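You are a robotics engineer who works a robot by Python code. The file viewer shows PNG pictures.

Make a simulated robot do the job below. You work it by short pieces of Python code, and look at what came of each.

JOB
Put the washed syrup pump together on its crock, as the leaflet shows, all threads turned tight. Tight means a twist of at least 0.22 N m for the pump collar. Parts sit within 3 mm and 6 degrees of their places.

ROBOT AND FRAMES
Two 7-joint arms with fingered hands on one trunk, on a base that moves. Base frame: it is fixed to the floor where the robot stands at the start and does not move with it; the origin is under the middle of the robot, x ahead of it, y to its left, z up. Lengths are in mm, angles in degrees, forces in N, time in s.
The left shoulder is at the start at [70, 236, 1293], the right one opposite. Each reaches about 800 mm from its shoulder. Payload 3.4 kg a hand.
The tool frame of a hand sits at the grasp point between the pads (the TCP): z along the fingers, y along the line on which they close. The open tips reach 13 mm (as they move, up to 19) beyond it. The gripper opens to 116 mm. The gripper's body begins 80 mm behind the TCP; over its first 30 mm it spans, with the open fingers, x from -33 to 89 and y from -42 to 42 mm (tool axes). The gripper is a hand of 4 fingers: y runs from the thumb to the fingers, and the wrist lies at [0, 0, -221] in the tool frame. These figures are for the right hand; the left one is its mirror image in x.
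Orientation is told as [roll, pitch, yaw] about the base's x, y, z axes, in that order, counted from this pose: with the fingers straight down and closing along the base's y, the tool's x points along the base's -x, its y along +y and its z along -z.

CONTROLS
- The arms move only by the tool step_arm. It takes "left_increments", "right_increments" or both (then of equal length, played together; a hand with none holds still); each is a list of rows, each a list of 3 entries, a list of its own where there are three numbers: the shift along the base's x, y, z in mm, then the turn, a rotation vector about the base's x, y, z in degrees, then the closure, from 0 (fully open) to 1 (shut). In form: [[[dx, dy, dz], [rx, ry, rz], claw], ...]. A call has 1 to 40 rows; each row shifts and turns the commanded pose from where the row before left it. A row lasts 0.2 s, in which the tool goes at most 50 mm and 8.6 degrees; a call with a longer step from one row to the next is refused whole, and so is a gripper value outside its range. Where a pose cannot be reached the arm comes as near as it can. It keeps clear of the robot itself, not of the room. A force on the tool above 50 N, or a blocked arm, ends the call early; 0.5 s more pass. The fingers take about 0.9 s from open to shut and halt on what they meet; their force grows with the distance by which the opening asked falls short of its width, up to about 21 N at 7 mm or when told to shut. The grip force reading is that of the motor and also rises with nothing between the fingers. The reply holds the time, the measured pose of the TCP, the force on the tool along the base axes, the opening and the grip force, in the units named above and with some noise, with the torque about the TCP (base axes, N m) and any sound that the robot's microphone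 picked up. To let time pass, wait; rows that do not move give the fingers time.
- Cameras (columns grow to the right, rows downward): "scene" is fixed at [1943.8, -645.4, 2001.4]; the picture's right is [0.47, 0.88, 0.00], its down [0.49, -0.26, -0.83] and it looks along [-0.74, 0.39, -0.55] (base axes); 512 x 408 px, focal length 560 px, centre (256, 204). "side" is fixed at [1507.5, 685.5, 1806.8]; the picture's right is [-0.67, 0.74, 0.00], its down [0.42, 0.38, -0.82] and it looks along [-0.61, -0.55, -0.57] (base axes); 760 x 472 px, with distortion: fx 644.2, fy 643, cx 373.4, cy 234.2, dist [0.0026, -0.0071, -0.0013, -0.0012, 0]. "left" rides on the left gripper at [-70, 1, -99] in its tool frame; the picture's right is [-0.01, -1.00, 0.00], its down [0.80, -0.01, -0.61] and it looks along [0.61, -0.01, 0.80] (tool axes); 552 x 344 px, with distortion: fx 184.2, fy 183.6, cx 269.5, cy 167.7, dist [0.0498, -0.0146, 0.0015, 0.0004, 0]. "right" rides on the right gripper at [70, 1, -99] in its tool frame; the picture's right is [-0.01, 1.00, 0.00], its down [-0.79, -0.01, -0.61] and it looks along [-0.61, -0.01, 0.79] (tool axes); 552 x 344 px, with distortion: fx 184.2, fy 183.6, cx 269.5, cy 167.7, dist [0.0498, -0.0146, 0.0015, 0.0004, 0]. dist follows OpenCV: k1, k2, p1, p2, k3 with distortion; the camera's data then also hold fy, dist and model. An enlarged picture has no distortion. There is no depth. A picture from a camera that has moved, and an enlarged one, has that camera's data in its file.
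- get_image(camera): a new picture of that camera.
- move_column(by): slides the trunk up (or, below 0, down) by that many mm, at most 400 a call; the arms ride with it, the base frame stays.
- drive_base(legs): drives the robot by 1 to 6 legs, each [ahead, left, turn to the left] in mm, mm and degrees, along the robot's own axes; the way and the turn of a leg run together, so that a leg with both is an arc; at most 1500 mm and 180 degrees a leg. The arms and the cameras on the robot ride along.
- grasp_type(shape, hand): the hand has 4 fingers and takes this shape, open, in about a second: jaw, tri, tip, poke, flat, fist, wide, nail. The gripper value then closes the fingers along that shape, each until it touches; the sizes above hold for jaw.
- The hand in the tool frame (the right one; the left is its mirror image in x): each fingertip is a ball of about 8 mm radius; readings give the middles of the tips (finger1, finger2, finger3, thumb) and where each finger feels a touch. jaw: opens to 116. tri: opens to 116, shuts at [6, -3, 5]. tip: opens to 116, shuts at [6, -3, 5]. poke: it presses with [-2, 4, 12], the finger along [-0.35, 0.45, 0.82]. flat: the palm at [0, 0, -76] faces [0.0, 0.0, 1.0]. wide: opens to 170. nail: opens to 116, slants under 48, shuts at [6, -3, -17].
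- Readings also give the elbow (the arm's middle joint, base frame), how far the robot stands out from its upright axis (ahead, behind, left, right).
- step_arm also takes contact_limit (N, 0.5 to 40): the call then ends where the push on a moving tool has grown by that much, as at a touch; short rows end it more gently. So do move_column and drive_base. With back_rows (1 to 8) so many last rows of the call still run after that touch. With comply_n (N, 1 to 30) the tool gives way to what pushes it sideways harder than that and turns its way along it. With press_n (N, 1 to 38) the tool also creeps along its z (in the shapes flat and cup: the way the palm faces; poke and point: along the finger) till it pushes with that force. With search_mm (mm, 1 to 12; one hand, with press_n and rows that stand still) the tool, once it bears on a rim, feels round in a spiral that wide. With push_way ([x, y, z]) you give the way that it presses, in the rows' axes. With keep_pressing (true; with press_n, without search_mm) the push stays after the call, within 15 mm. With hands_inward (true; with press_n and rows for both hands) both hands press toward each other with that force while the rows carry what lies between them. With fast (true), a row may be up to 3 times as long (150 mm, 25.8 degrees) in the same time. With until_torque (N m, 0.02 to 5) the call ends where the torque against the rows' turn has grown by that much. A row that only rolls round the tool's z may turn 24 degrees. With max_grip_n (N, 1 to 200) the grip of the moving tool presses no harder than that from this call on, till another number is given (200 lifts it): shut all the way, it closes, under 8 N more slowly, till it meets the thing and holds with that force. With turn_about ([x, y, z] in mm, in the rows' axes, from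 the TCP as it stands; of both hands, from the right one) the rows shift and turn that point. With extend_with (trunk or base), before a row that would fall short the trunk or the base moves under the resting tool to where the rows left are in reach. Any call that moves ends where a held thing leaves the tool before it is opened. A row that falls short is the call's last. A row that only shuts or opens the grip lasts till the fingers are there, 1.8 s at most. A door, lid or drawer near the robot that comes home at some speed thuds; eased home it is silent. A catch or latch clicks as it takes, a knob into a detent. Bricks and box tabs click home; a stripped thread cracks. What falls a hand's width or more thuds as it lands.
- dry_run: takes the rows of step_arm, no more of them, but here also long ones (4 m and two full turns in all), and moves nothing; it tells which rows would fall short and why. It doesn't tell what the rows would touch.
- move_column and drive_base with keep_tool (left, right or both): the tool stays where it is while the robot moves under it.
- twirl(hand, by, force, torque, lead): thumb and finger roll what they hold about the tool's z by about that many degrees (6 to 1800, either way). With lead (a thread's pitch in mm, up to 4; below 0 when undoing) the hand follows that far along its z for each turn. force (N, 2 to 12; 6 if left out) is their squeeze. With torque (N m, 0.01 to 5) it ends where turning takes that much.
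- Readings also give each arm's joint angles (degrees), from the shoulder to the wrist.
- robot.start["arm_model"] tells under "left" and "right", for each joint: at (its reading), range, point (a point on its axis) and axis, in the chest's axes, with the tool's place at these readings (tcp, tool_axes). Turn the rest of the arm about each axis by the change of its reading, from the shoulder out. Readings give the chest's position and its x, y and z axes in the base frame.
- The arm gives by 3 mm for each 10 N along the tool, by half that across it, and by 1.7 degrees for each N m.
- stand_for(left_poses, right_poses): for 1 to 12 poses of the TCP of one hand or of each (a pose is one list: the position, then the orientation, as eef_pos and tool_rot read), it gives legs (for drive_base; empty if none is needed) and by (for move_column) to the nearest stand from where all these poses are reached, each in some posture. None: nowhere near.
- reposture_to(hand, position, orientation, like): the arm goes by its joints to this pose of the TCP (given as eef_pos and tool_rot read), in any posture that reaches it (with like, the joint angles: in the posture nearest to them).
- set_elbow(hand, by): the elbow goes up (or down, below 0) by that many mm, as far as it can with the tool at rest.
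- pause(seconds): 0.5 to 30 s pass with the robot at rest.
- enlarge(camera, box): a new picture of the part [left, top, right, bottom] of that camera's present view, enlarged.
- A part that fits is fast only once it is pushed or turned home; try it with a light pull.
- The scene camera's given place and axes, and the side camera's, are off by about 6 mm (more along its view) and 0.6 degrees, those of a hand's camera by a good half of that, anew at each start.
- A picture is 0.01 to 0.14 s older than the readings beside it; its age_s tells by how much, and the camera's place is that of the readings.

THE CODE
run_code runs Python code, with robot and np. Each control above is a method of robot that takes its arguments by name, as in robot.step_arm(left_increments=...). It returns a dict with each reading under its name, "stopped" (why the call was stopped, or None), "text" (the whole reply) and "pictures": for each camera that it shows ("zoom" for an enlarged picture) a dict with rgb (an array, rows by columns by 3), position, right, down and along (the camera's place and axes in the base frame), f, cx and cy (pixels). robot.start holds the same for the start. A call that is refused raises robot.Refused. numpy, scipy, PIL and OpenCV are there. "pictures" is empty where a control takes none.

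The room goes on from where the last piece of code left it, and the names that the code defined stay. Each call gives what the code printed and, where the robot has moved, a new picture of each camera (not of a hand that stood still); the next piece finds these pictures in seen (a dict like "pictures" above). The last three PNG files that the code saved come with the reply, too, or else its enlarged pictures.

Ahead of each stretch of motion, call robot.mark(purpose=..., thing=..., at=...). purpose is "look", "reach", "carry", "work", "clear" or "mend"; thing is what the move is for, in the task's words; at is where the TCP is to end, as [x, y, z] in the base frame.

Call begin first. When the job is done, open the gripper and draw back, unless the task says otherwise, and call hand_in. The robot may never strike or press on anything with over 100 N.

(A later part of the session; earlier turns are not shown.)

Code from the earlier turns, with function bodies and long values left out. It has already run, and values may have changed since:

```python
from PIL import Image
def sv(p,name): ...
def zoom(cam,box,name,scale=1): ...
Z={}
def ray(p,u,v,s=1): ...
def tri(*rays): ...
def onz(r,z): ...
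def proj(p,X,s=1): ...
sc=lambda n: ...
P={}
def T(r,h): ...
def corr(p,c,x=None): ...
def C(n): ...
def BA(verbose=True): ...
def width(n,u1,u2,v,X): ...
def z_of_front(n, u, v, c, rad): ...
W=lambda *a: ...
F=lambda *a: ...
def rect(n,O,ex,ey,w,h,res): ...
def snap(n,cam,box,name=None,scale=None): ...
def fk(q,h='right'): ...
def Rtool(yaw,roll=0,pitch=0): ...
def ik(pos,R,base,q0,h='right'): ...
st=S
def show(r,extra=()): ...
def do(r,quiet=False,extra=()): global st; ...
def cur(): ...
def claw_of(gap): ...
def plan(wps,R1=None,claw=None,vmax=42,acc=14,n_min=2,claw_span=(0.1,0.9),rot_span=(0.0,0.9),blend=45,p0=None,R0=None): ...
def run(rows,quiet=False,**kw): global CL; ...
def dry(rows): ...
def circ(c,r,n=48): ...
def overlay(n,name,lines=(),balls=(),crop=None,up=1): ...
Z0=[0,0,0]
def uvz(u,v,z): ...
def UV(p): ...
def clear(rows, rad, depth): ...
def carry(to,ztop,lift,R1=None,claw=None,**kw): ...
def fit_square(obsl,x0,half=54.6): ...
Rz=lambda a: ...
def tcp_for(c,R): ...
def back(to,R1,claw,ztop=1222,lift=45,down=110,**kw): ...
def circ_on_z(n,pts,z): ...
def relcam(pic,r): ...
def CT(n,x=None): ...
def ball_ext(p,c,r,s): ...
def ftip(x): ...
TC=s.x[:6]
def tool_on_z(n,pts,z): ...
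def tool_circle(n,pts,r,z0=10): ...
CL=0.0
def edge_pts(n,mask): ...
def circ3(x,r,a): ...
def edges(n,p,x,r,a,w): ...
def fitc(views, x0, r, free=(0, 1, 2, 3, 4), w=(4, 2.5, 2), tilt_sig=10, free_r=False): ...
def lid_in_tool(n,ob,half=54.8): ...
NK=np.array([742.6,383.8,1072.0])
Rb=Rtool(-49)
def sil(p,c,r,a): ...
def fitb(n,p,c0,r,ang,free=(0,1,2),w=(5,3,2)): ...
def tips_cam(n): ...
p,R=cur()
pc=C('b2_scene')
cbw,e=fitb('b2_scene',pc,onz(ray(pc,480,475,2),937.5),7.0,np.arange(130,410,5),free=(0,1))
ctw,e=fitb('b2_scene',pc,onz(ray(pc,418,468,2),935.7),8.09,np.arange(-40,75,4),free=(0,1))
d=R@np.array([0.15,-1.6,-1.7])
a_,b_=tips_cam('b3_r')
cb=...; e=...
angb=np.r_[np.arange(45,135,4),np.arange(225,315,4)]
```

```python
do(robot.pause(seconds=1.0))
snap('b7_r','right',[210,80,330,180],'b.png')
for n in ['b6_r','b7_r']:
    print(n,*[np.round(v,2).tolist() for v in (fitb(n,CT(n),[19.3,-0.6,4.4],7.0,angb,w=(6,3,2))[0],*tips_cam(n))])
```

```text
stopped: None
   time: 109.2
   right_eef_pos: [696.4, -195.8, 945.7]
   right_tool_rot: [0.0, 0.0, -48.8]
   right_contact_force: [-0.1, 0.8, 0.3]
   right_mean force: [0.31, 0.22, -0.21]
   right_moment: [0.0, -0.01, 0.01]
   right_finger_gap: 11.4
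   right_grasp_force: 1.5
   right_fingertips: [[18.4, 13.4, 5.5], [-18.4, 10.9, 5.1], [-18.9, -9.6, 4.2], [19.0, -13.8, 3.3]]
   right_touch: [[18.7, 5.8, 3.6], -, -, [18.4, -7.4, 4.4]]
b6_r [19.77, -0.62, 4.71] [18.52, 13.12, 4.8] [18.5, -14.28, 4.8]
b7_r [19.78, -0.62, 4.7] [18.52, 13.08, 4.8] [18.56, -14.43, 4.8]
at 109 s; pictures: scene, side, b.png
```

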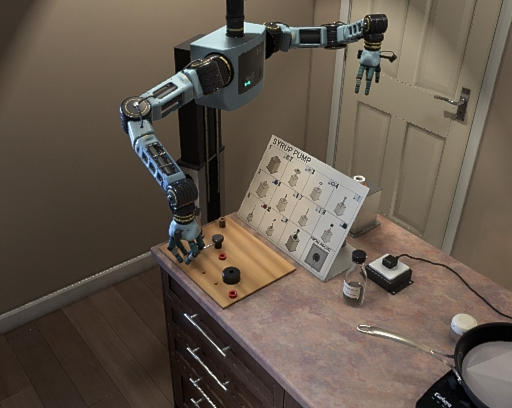

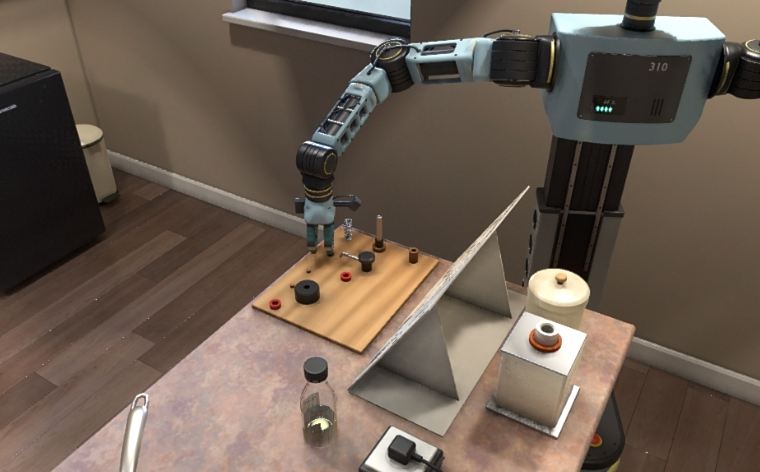

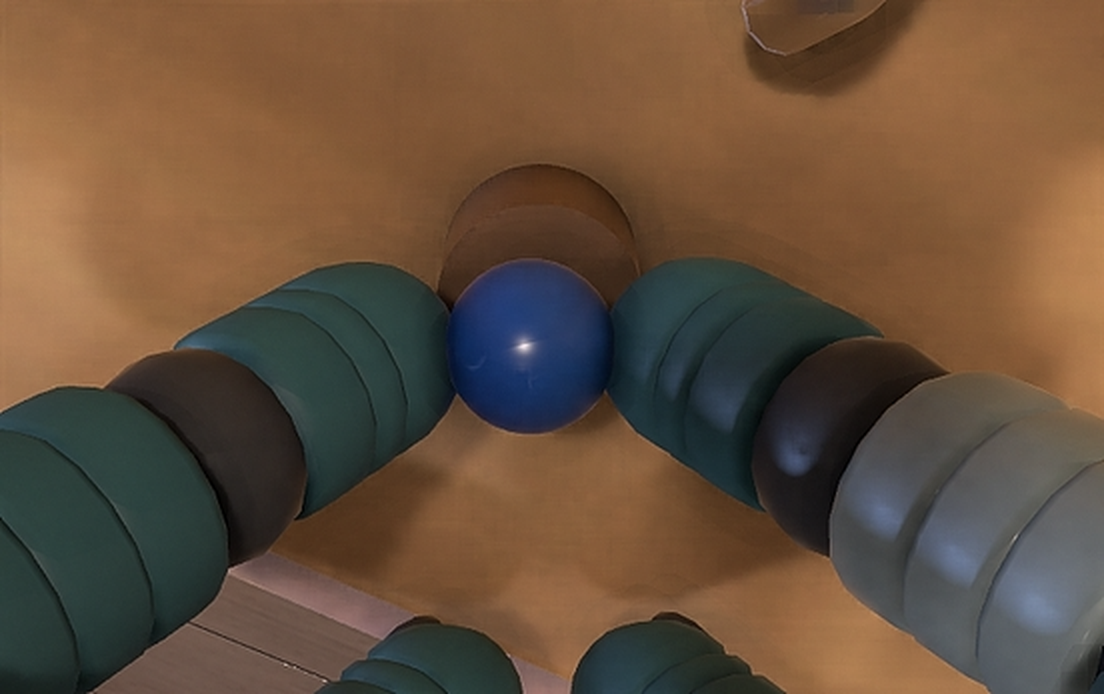

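```python
NK=np.array([742.5,383.2,1072.0]); BT=np.array([19.7,-0.6,4.7])
t=np.array([NK[0],NK[1],1097.5])-Rb@BT
rows=carry(t,1226,80,Rb,vmax=40,acc=10); dry(rows); print(clear(rows,55,15))
run(rows); print(st['right_joint angles'])
snap('b8_r','right',[200,60,340,180],'a.png'); snap('b8_side','side',[495,285,615,365],'b.png'); snap('b8_scene','scene',[320,145,405,213],'c.png')
```

```text
24 every row is in reach
right fingertips at the last pose, as now bent (base frame): [[753.0, 392.0, 1097.0], [776.0, 361.0, 1098.0], [760.0, 348.0, 1098.0], [733.0, 374.0, 1098.0]]
33.0
stopped: None
   time: 115.2
   right_eef_pos: [755.0, 368.9, 1102.6]
   right_tool_rot: [-0.1, 0.1, -48.9]
   right_contact_force: [0.4, -0.5, 0.6]
   right_moment: [0.0, 0.01, -0.02]
   right_finger_gap: 10.9
   right_grasp_force: 0.7
   right_fingertips: [[19.3, 14.5, 4.8], [-18.8, 11.3, 4.9], [-18.8, -12.4, 3.9], [19.3, -14.2, 5.9]]
   right_touch: [[19.2, 6.7, 4.0], -, -, [19.1, -7.3, 4.6]]
   right joints allow a turn about the tool's z of: [150.0, -190.0]
[96.0, 27.7, -105.5, 60.7, 101.0, -81.5, 25.8]
at 115 s; pictures: scene, right, side, a.png, b.png, c.png
```

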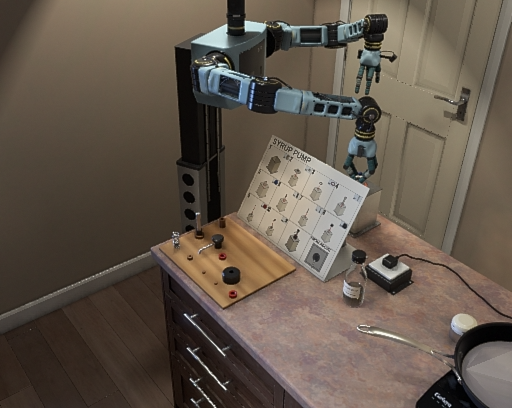

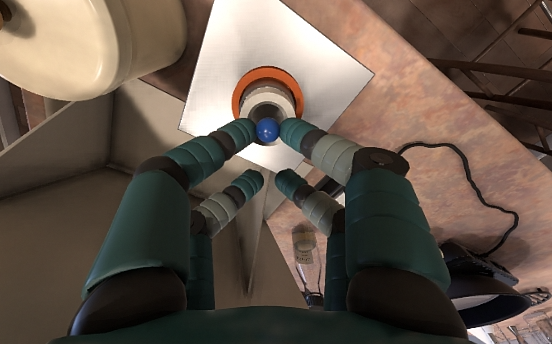

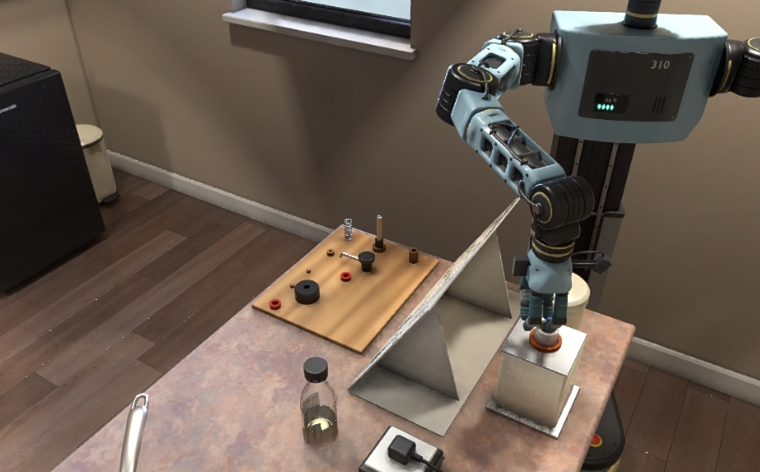

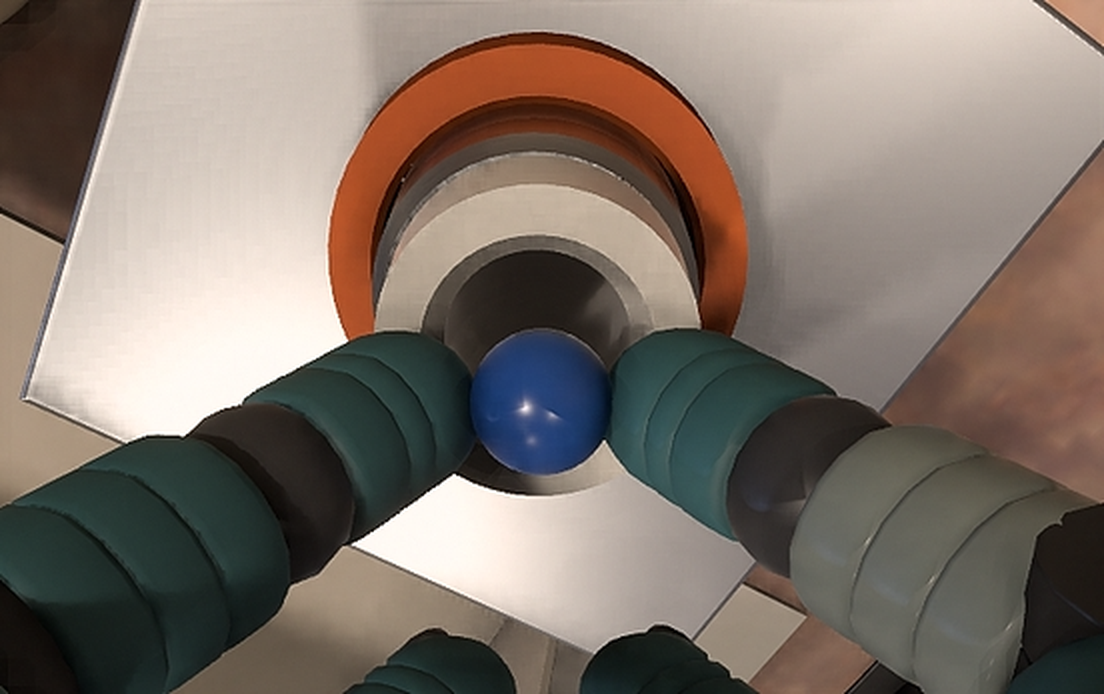

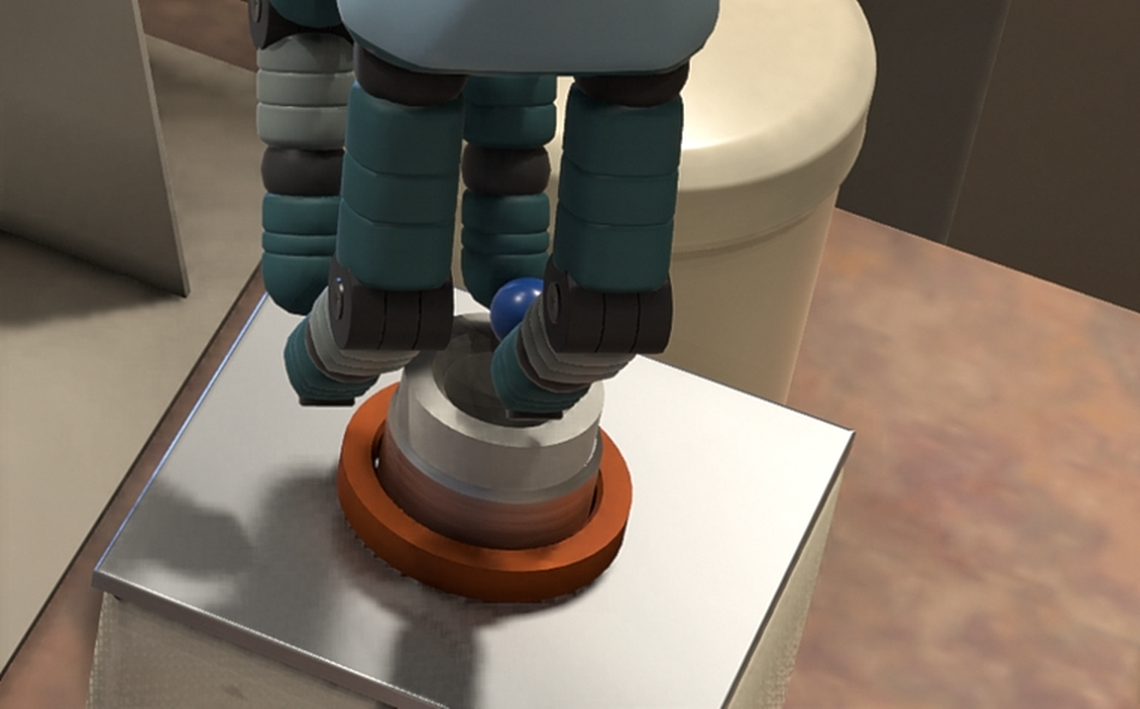

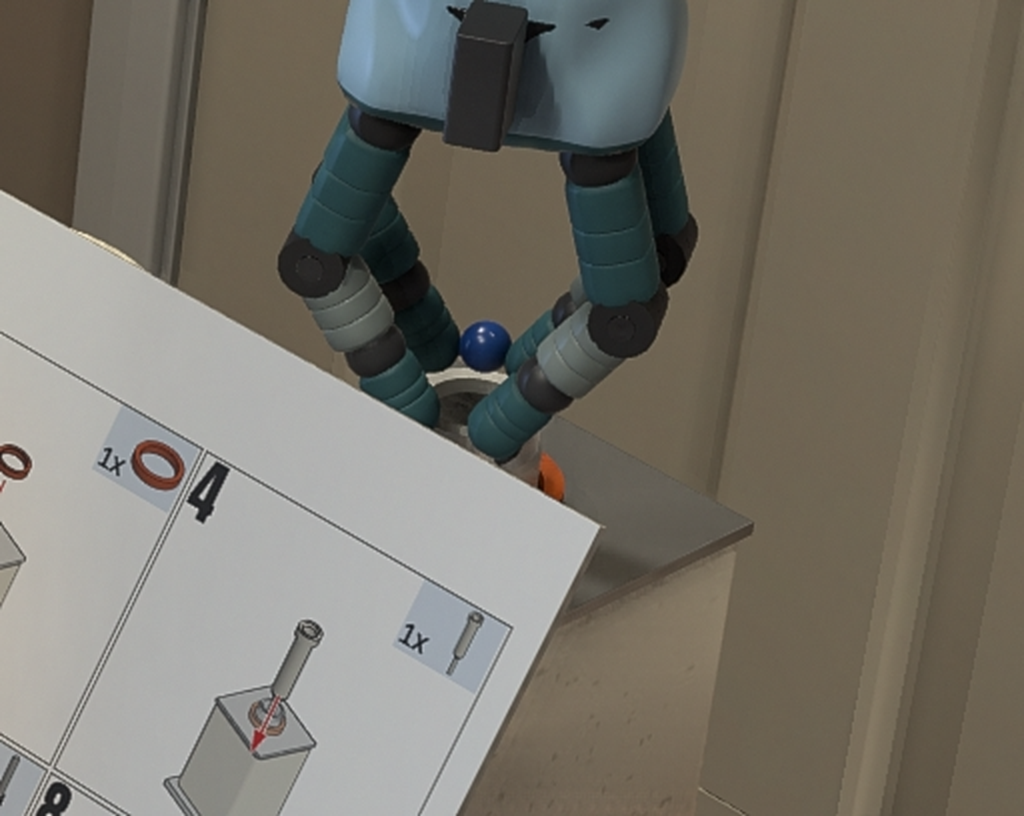

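```python
p,R=cur()
x,r,e=fitc([('b8_r',CT('b8_r'),np.r_[np.arange(-85,86,3),np.arange(160,200,3)])],[19.8,-0.3,20.7,0,0],18.0,free=(0,1,2),w=(6,3,2)); print(x,e,p+R@x[:3])
cb,e=fitb('b8_r',CT('b8_r'),[19.7,-0.2,5],7.0,angb,w=(6,3,2)); print(cb,e)
d=R@(x[:3]-cb); print(d)
run([[[d[0]/2,d[1]/2,-2.5],Z0,CL],[[d[0]/2,d[1]/2,-2.3],Z0,CL],[Z0,Z0,CL]],True)
run([[Z0,Z0,claw_of(15)],[Z0,Z0,claw_of(19)],[Z0,Z0,claw_of(24)]])
snap('b9_r','right',[200,60,340,180],'a.png')
```

```text
[18.4 -0.8 31.1  0.   0. ] 0.18 [ 742.2  382.2 1071.5]
[20.   0.1  4.5] 0.17
[  0.3  -1.8 -26.6]
stopped: None
   time: 117.2
   right_eef_pos: [756.6, 366.6, 1098.4]
   right_tool_rot: [-0.1, 0.1, -48.9]
   right_contact_force: [0.5, -0.3, 0.4]
   right_mean force: [0.06, -0.05, -0.14]
   right_moment: [-0.01, -0.04, 0.0]
   right_finger_gap: 23.1
   right_grasp_force: 0.1
   right_fingertips: [[18.7, 20.0, 5.0], [-18.6, 20.2, 5.0], [-19.0, -19.8, 5.3], [18.3, -20.3, 5.0]]
   right joints allow a turn about the tool's z of: [150.0, -190.0]
at 117 s; pictures: scene, right, side, a.png
```

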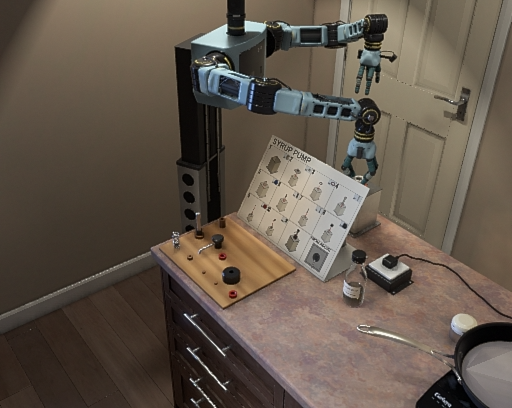

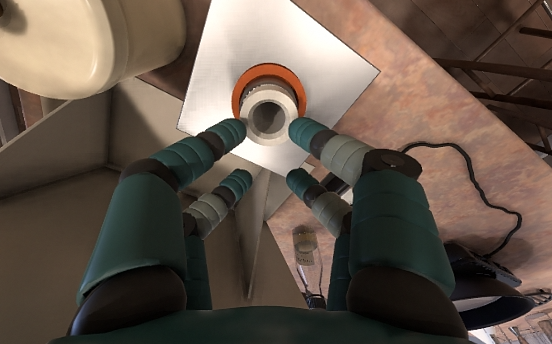

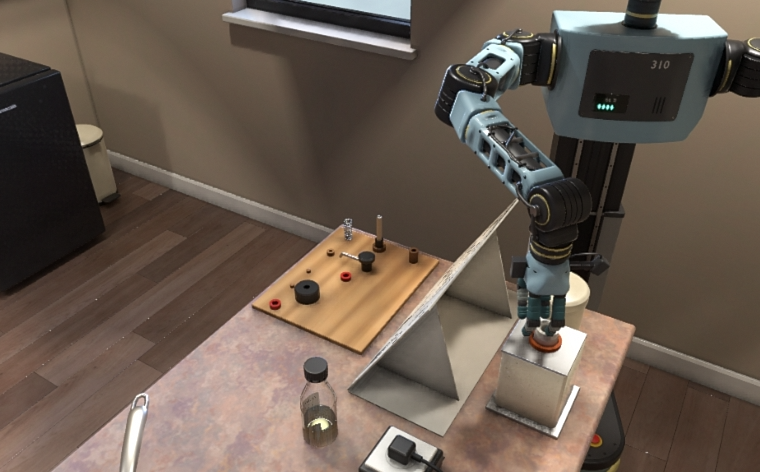

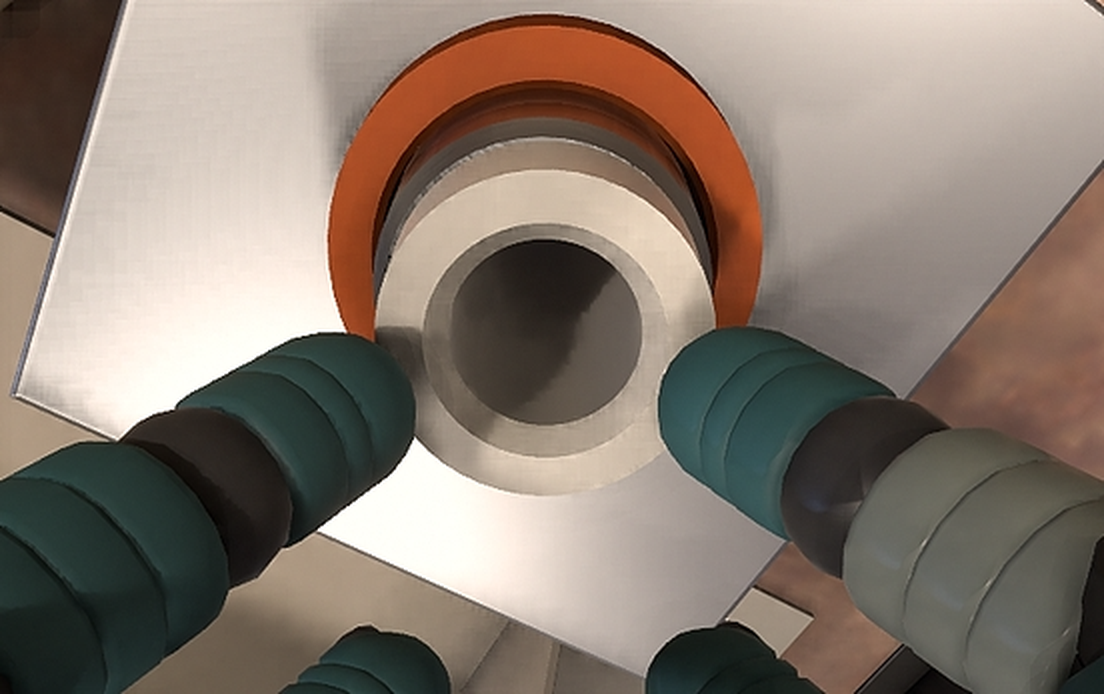

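```python
p,R=cur(); cam=p+R@CT('b9_r')['position']; d=np.array([NK[0],NK[1],0])-cam; d[2]=0; print(d)
sp=P['spring_top']
robot.mark(purpose='reach',thing='spring',at=list(tcp_for(sp-[0,0,7],Rb)))
w=p+d*0.9; w[2]=1222
run(plan([p+[0,0,60],w],Rb,claw_of(30),blend=40,claw_span=(.2,.9)))
uv=proj(seen['right'] if False else corr(st['pictures']['right'],'right',TC) if 'right' in st['pictures'] else corr(robot.get_image(camera='right')['pictures']['right'],'right',TC),[NK[0],NK[1],1082])[0]; print(uv)
snap('b10_r','right',[uv[0]-46,max(0,uv[1]-29),uv[0]+46,max(0,uv[1]-29)+58],'a.png')
```

```text
[ 28. -35.   0.]
stopped: None
   time: 118.9
   right_eef_pos: [781.6, 335.6, 1221.9]
   right_tool_rot: [0.1, 0.2, -49.3]
   right_contact_force: [-0.1, -0.7, 0.5]
   right_moment: [-0.01, -0.03, 0.0]
   right_finger_gap: 28.7
   right_grasp_force: 0.0
   right_fingertips: [[19.3, 22.6, 4.0], [-18.5, 22.6, 5.0], [-19.4, -23.3, 5.2], [18.7, -24.1, 4.8]]
   right joints allow a turn about the tool's z of: [150.0, -190.0]
[272.4  30. ]
at 119 s; pictures: scene, right, side, a.png
```

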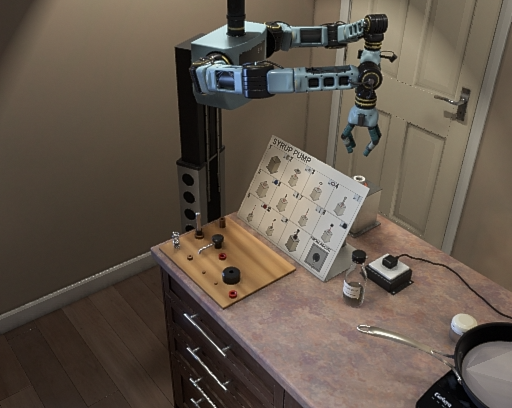

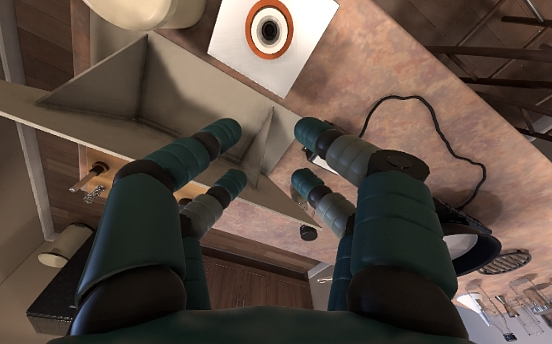

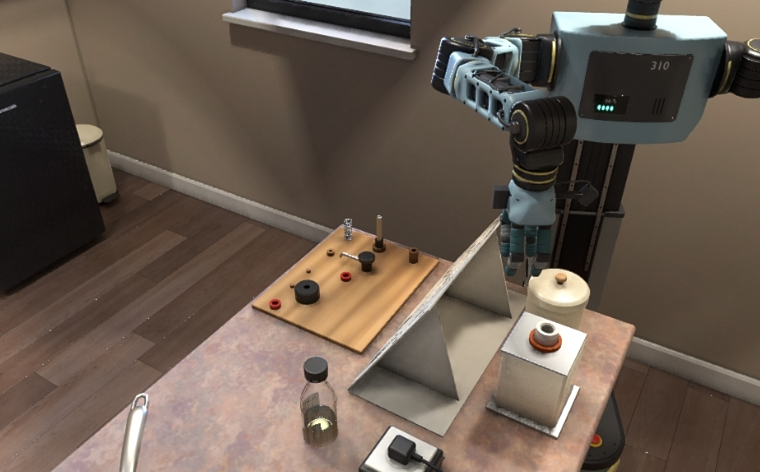

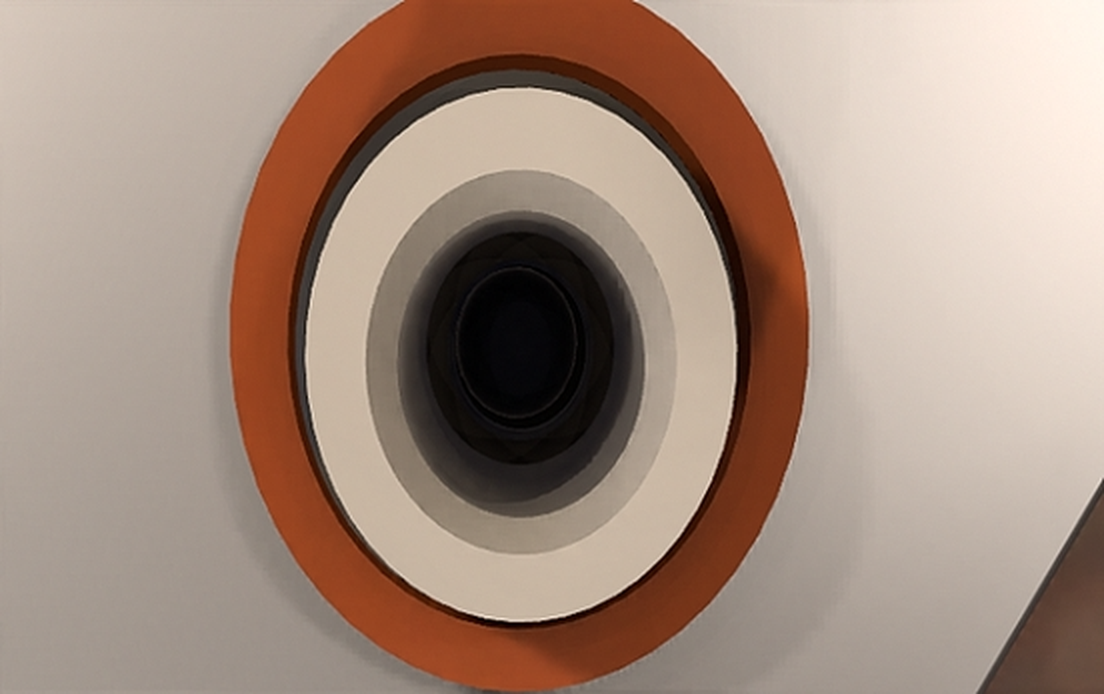

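```python
im=Z['b10_r']['rgb'][100:250,190:330].astype(float); Image.fromarray(np.clip(im*7,0,255).astype(np.uint8)).resize((420,450)).save('c.png')
t=tcp_for(sp+[0,0,14],Rb); a=UV(cur()[0]); b=UV(t)
rows=plan([uvz(a[0]-80,20,1222),uvz(b[0],b[1],b[2]+100),t],Rb,claw_of(30),blend=[70,50]); dry(rows); print(clear(rows,55,15))
run(rows); print(st['right_joint angles'])
snap('s1_r','right',[210,60,330,170],'a.png'); snap('s1_side','side',[300,185,400,255],'b.png')
```

```text
19 every row is in reach
right fingertips at the last pose, as now bent (base frame): [[626.0, -179.0, 985.0], [651.0, -208.0, 985.0], [616.0, -238.0, 985.0], [591.0, -209.0, 985.0]]
29.3
stopped: None
   time: 123.7
   right_eef_pos: [620.3, -207.8, 990.2]
   right_tool_rot: [0.1, -0.1, -48.7]
   right_contact_force: [0.7, -0.4, 0.1]
   right_moment: [-0.01, 0.0, 0.02]
   right_finger_gap: 29.2
   right_grasp_force: 0.1
   right_fingertips: [[19.3, 22.6, 4.0], [-18.5, 22.6, 5.0], [-19.4, -23.3, 5.2], [18.7, -24.1, 4.8]]
   right joints allow a turn about the tool's z of: [210.0, -140.0]
[106.1, 136.4, -117.2, 106.1, 74.1, -78.1, -31.8]
at 124 s; pictures: scene, right, side, c.png, a.png, b.png
```

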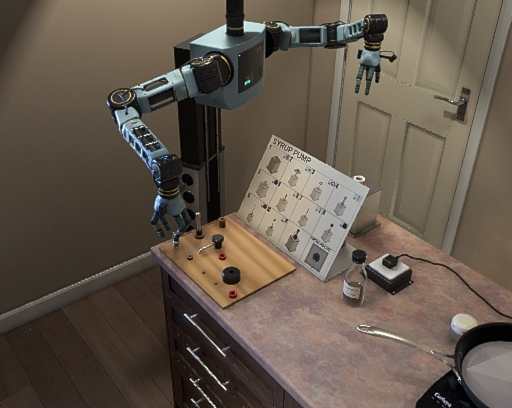

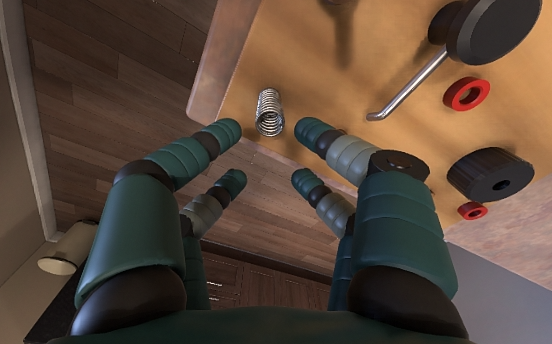

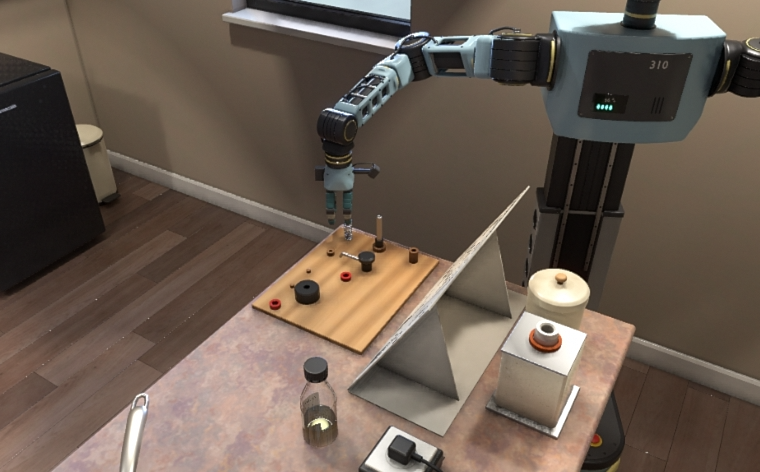

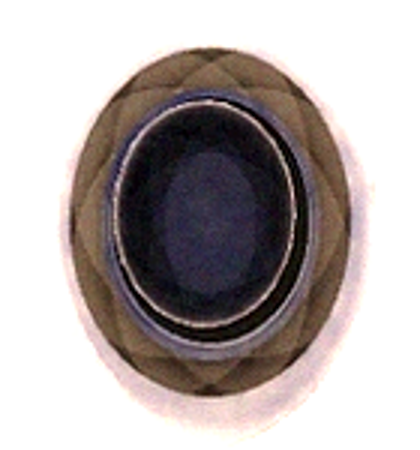

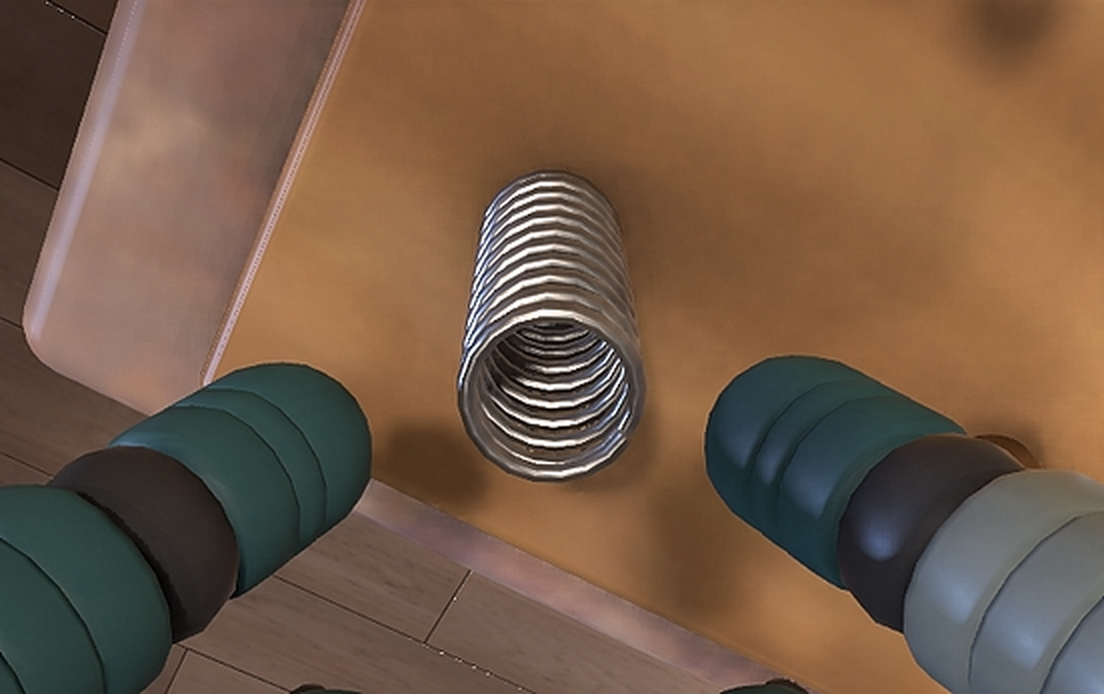

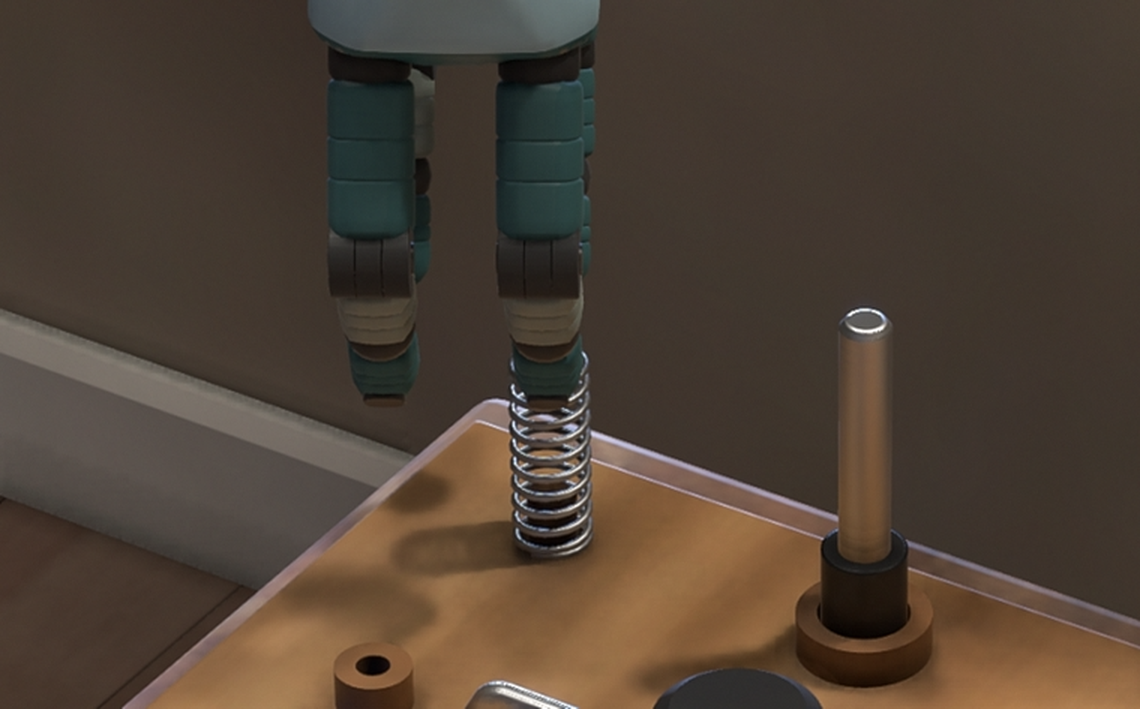

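```python
p,R=cur(); c,r=tool_on_z('s1_r',[(457,398),(646,394),(551,312),(552,484)],p[2]-971.2); print(c,r,p+R@c)
t=p+R@(c-np.array([18.7,-0.2,-5.2]))
run(plan([t],Rb,claw_of(25),vmax=10,acc=5))
snap('s2_r','right',[210,80,330,190],'a.png'); print(tips_cam('s2_r'))
```

```text
[17.   1.1 19. ] 9.34 [ 609.9 -194.4  971.2]
stopped: None
   time: 125.1
   right_eef_pos: [623.0, -207.7, 966.3]
   right_tool_rot: [-0.2, 0.1, -49.2]
   right_contact_force: [0.4, -0.1, 0.4]
   right_moment: [0.01, 0.0, -0.03]
   right_finger_gap: 24.5
   right_grasp_force: 0.1
   right_fingertips: [[19.1, 21.1, 4.9], [-18.8, 20.8, 4.9], [-18.4, -20.8, 5.5], [18.8, -20.9, 5.0]]
   right joints allow a turn about the tool's z of: [210.0, -140.0]
(array([18.8, 20.6,  4.8]), array([ 18.7, -20.7,   4.8]))
at 125 s; pictures: scene, right, side, a.png
```

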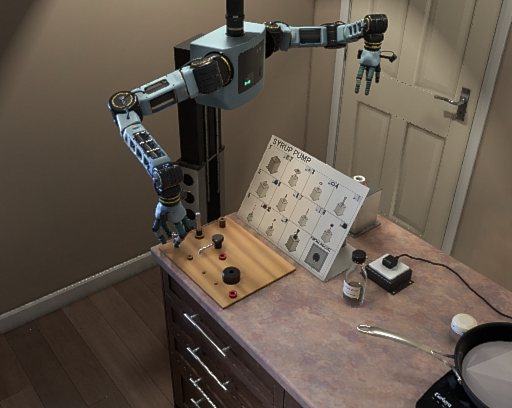

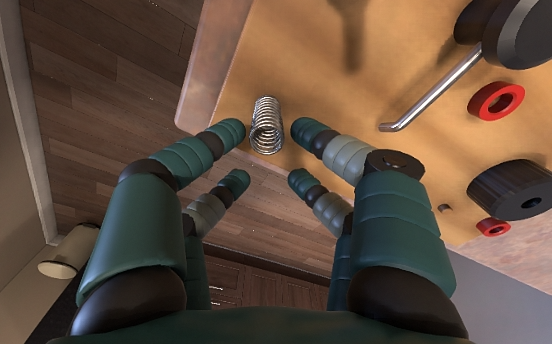

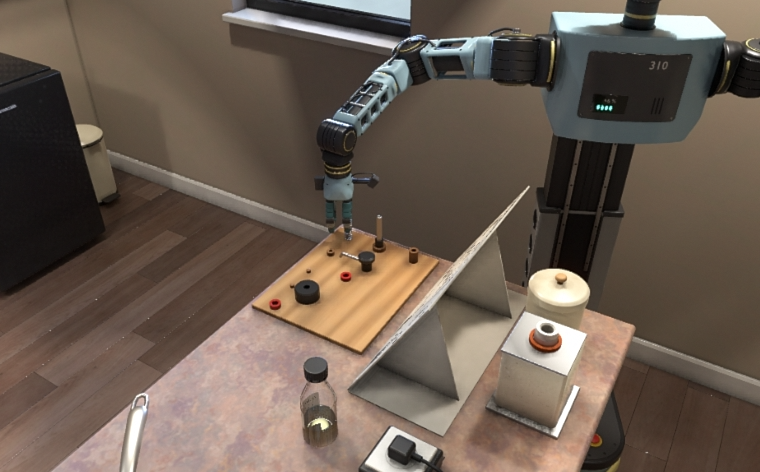

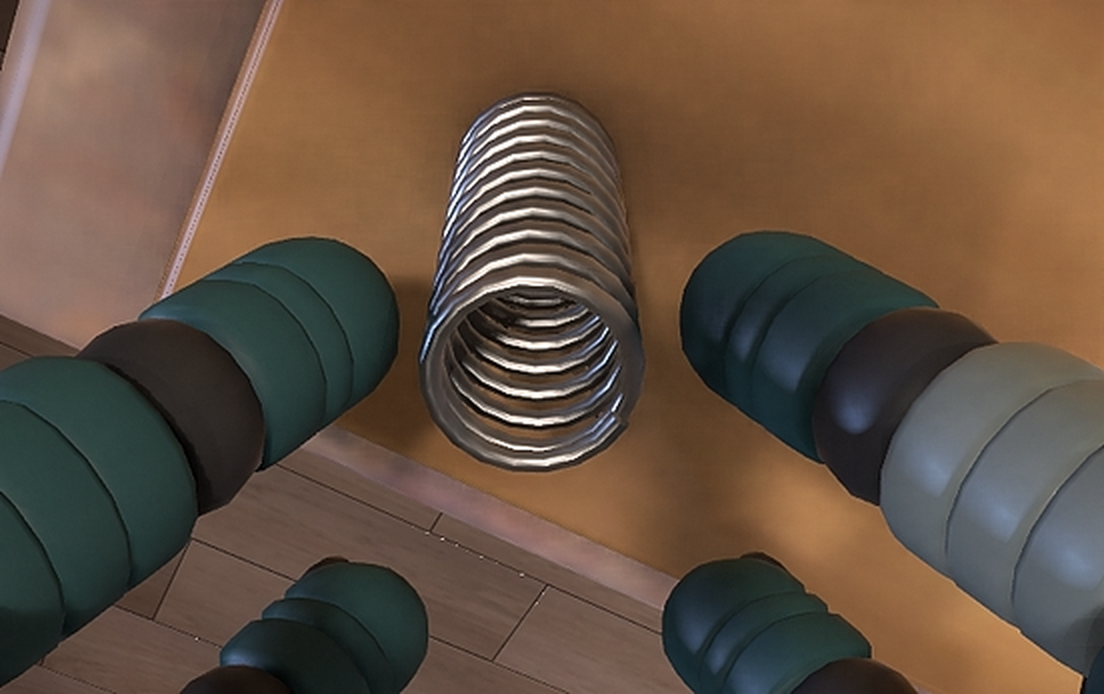

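```python
p,R=cur(); c,r=tool_on_z('s2_r',[(419,374),(644,368),(532,273),(533,472)],p[2]-971.2); print(c,r)
d=R@np.array([c[0]-18.8,c[1],0])
run([[d.tolist(),Z0,claw_of(21)],[Z0,Z0,claw_of(15)],[Z0,Z0,claw_of(15)],[Z0,Z0,claw_of(15)]],max_grip_n=3)
snap('s3_r','right',[210,80,330,190],'a.png')
if st['right_grasp_force']>0.8 or 'right_touch' in st:
    robot.mark(purpose='carry',thing='spring',at=list(tcp_for([NK[0],NK[1],1093],Rb)))
    run([[[0,0,4],Z0,CL],[[0,0,9],Z0,CL],[[0,0,10],Z0,CL],[[0,0,5],Z0,CL]])
snap('s4_r','right',[210,80,330,190],'b.png'); snap('s4_side','side',[300,185,400,255],'c.png')
```

```text
[18.7 -0.5 -4.9] 9.42
stopped: None
   time: 126.3
   right_eef_pos: [622.9, -210.3, 965.7]
   right_tool_rot: [-0.2, 0.1, -49.2]
   right_contact_force: [0.0, 0.3, -0.5]
   right_mean force: [0.2, -0.29, -0.38]
   right_moment: [-0.01, 0.01, 0.01]
   right_finger_gap: 18.7
   right_grasp_force: 2.7
   right_fingertips: [[19.1, 16.0, 4.1], [-18.8, 13.2, 2.3], [-19.1, -14.4, 4.5], [18.8, -17.3, 3.4]]
   right_touch: [[19.4, 8.6, 4.0], -, -, [18.1, -10.4, 3.9]]
   right joints allow a turn about the tool's z of: [210.0, -140.0]
stopped: None
   time: 127.5
   right_eef_pos: [622.6, -208.2, 993.3]
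   right_tool_rot: [-0.2, 0.0, -49.2]
   right_contact_force: [-0.9, 0.5, -0.4]
   right_moment: [-0.02, 0.0, 0.01]
   right_finger_gap: 18.2
   right_grasp_force: 3.0
   right_fingertips: [[18.6, 14.8, 3.9], [-19.3, 12.2, 3.3], [-18.8, -12.3, 2.7], [18.8, -17.3, 3.4]]
   right_touch: [[18.4, 9.4, 4.0], -, -, [17.5, -9.8, 4.5]]
   right joints allow a turn about the tool's z of: [210.0, -140.0]
at 128 s; pictures: scene, right, side, a.png, b.png, c.png
```

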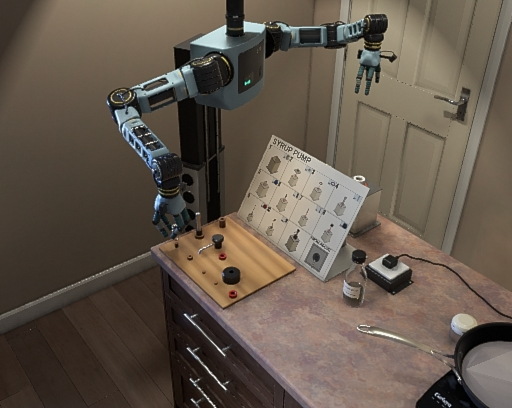

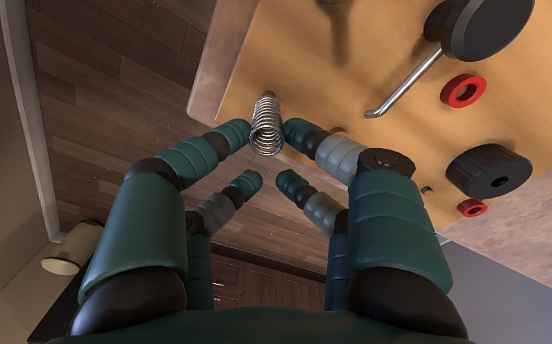

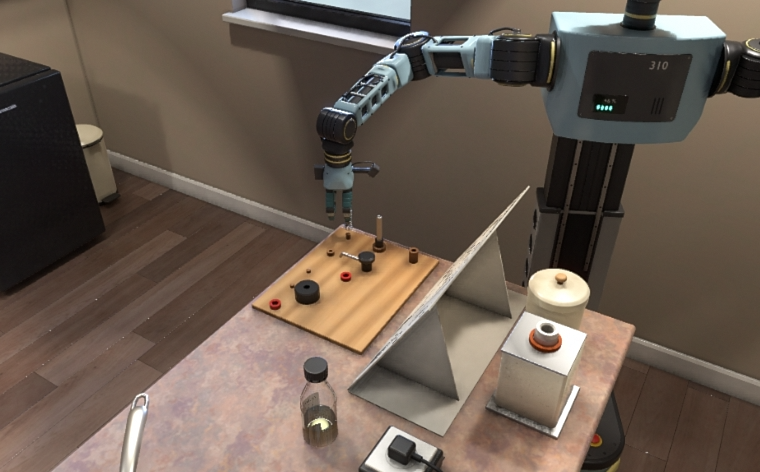

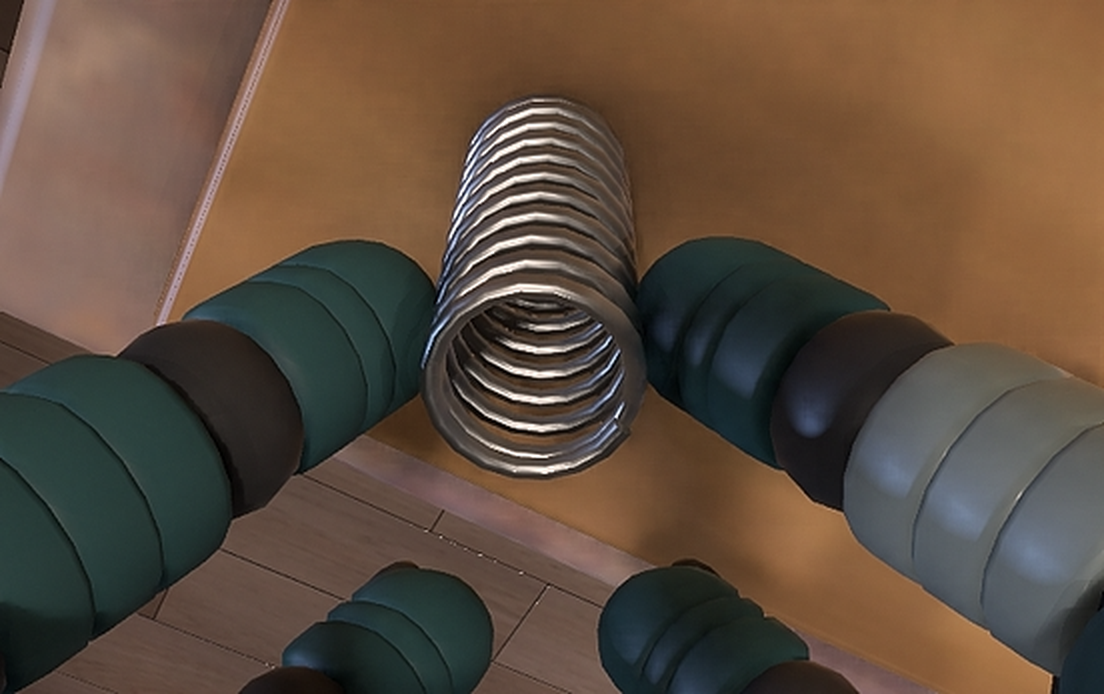

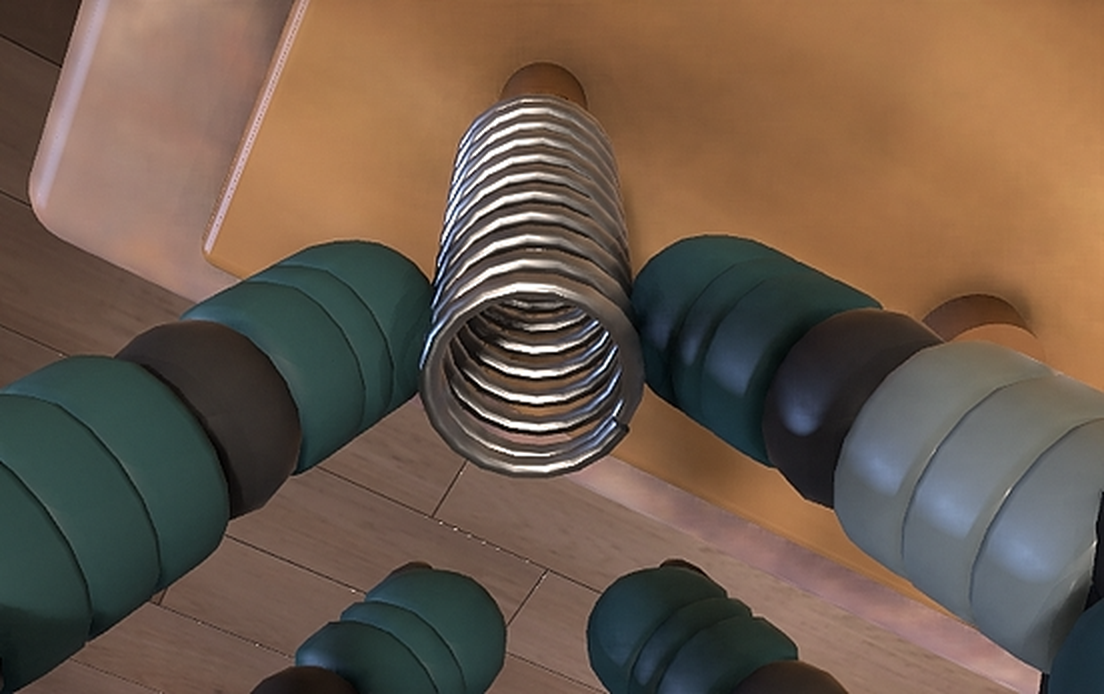

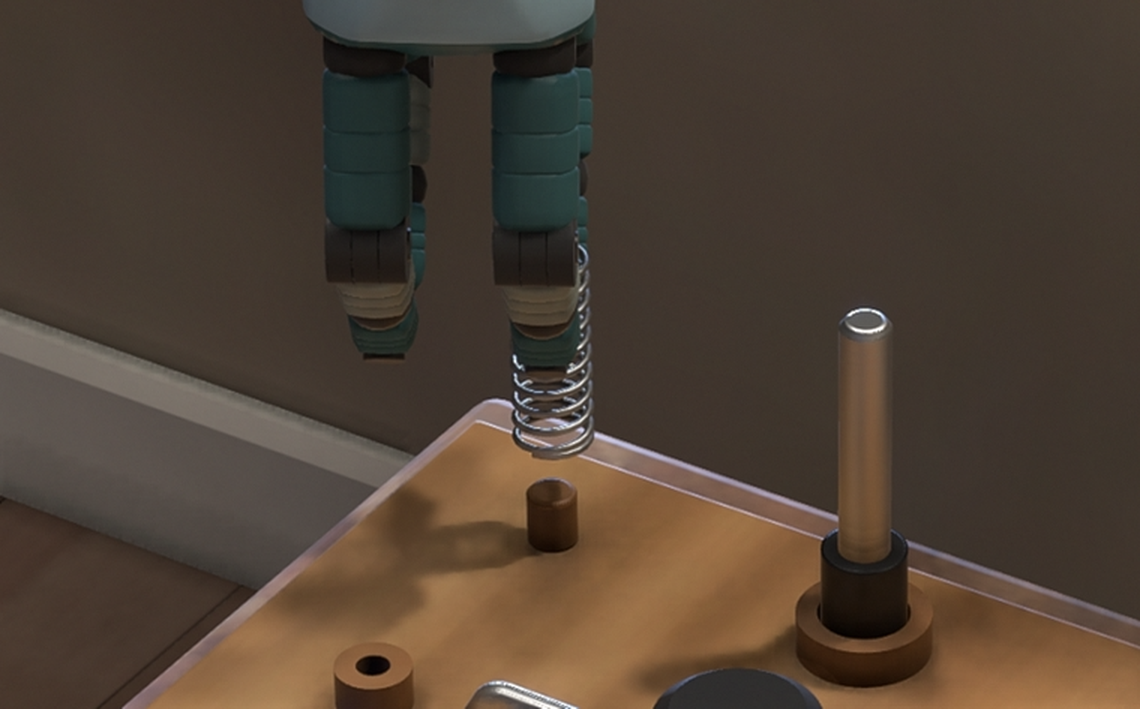

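```python
t=np.array([NK[0],NK[1],1090])-Rb@np.array([18.6,-0.5,45])
rows=carry(t,1256,95,Rb,vmax=42,acc=11); dry(rows); print(clear(rows,30,46))
run(rows)
snap('s5_r','right',[200,50,340,170],'a.png'); snap('s5_side','side',[495,275,615,355],'b.png'); snap('s5_scene','scene',[320,140,405,208],'c.png')
```

```text
23 every row is in reach
right fingertips at the last pose, as now bent (base frame): [[754.0, 392.0, 1131.0], [777.0, 362.0, 1132.0], [758.0, 346.0, 1132.0], [730.0, 371.0, 1131.0]]
34.9
stopped: None
   time: 133.3
   right_eef_pos: [753.4, 368.8, 1134.3]
   right_tool_rot: [-0.2, 0.0, -49.2]
   right_contact_force: [-0.7, 0.1, 0.2]
   right_moment: [0.01, -0.02, -0.01]
   right_finger_gap: 17.8
   right_grasp_force: 3.0
   right_fingertips: [[18.6, 14.8, 3.9], [-19.3, 12.2, 3.3], [-18.8, -12.3, 2.7], [18.8, -17.3, 3.4]]
   right_touch: [[18.4, 9.4, 4.0], -, -, [17.0, -10.5, 3.5]]
   right joints allow a turn about the tool's z of: [140.0, -190.0]
at 133 s; pictures: scene, right, side, a.png, b.png, c.png
```

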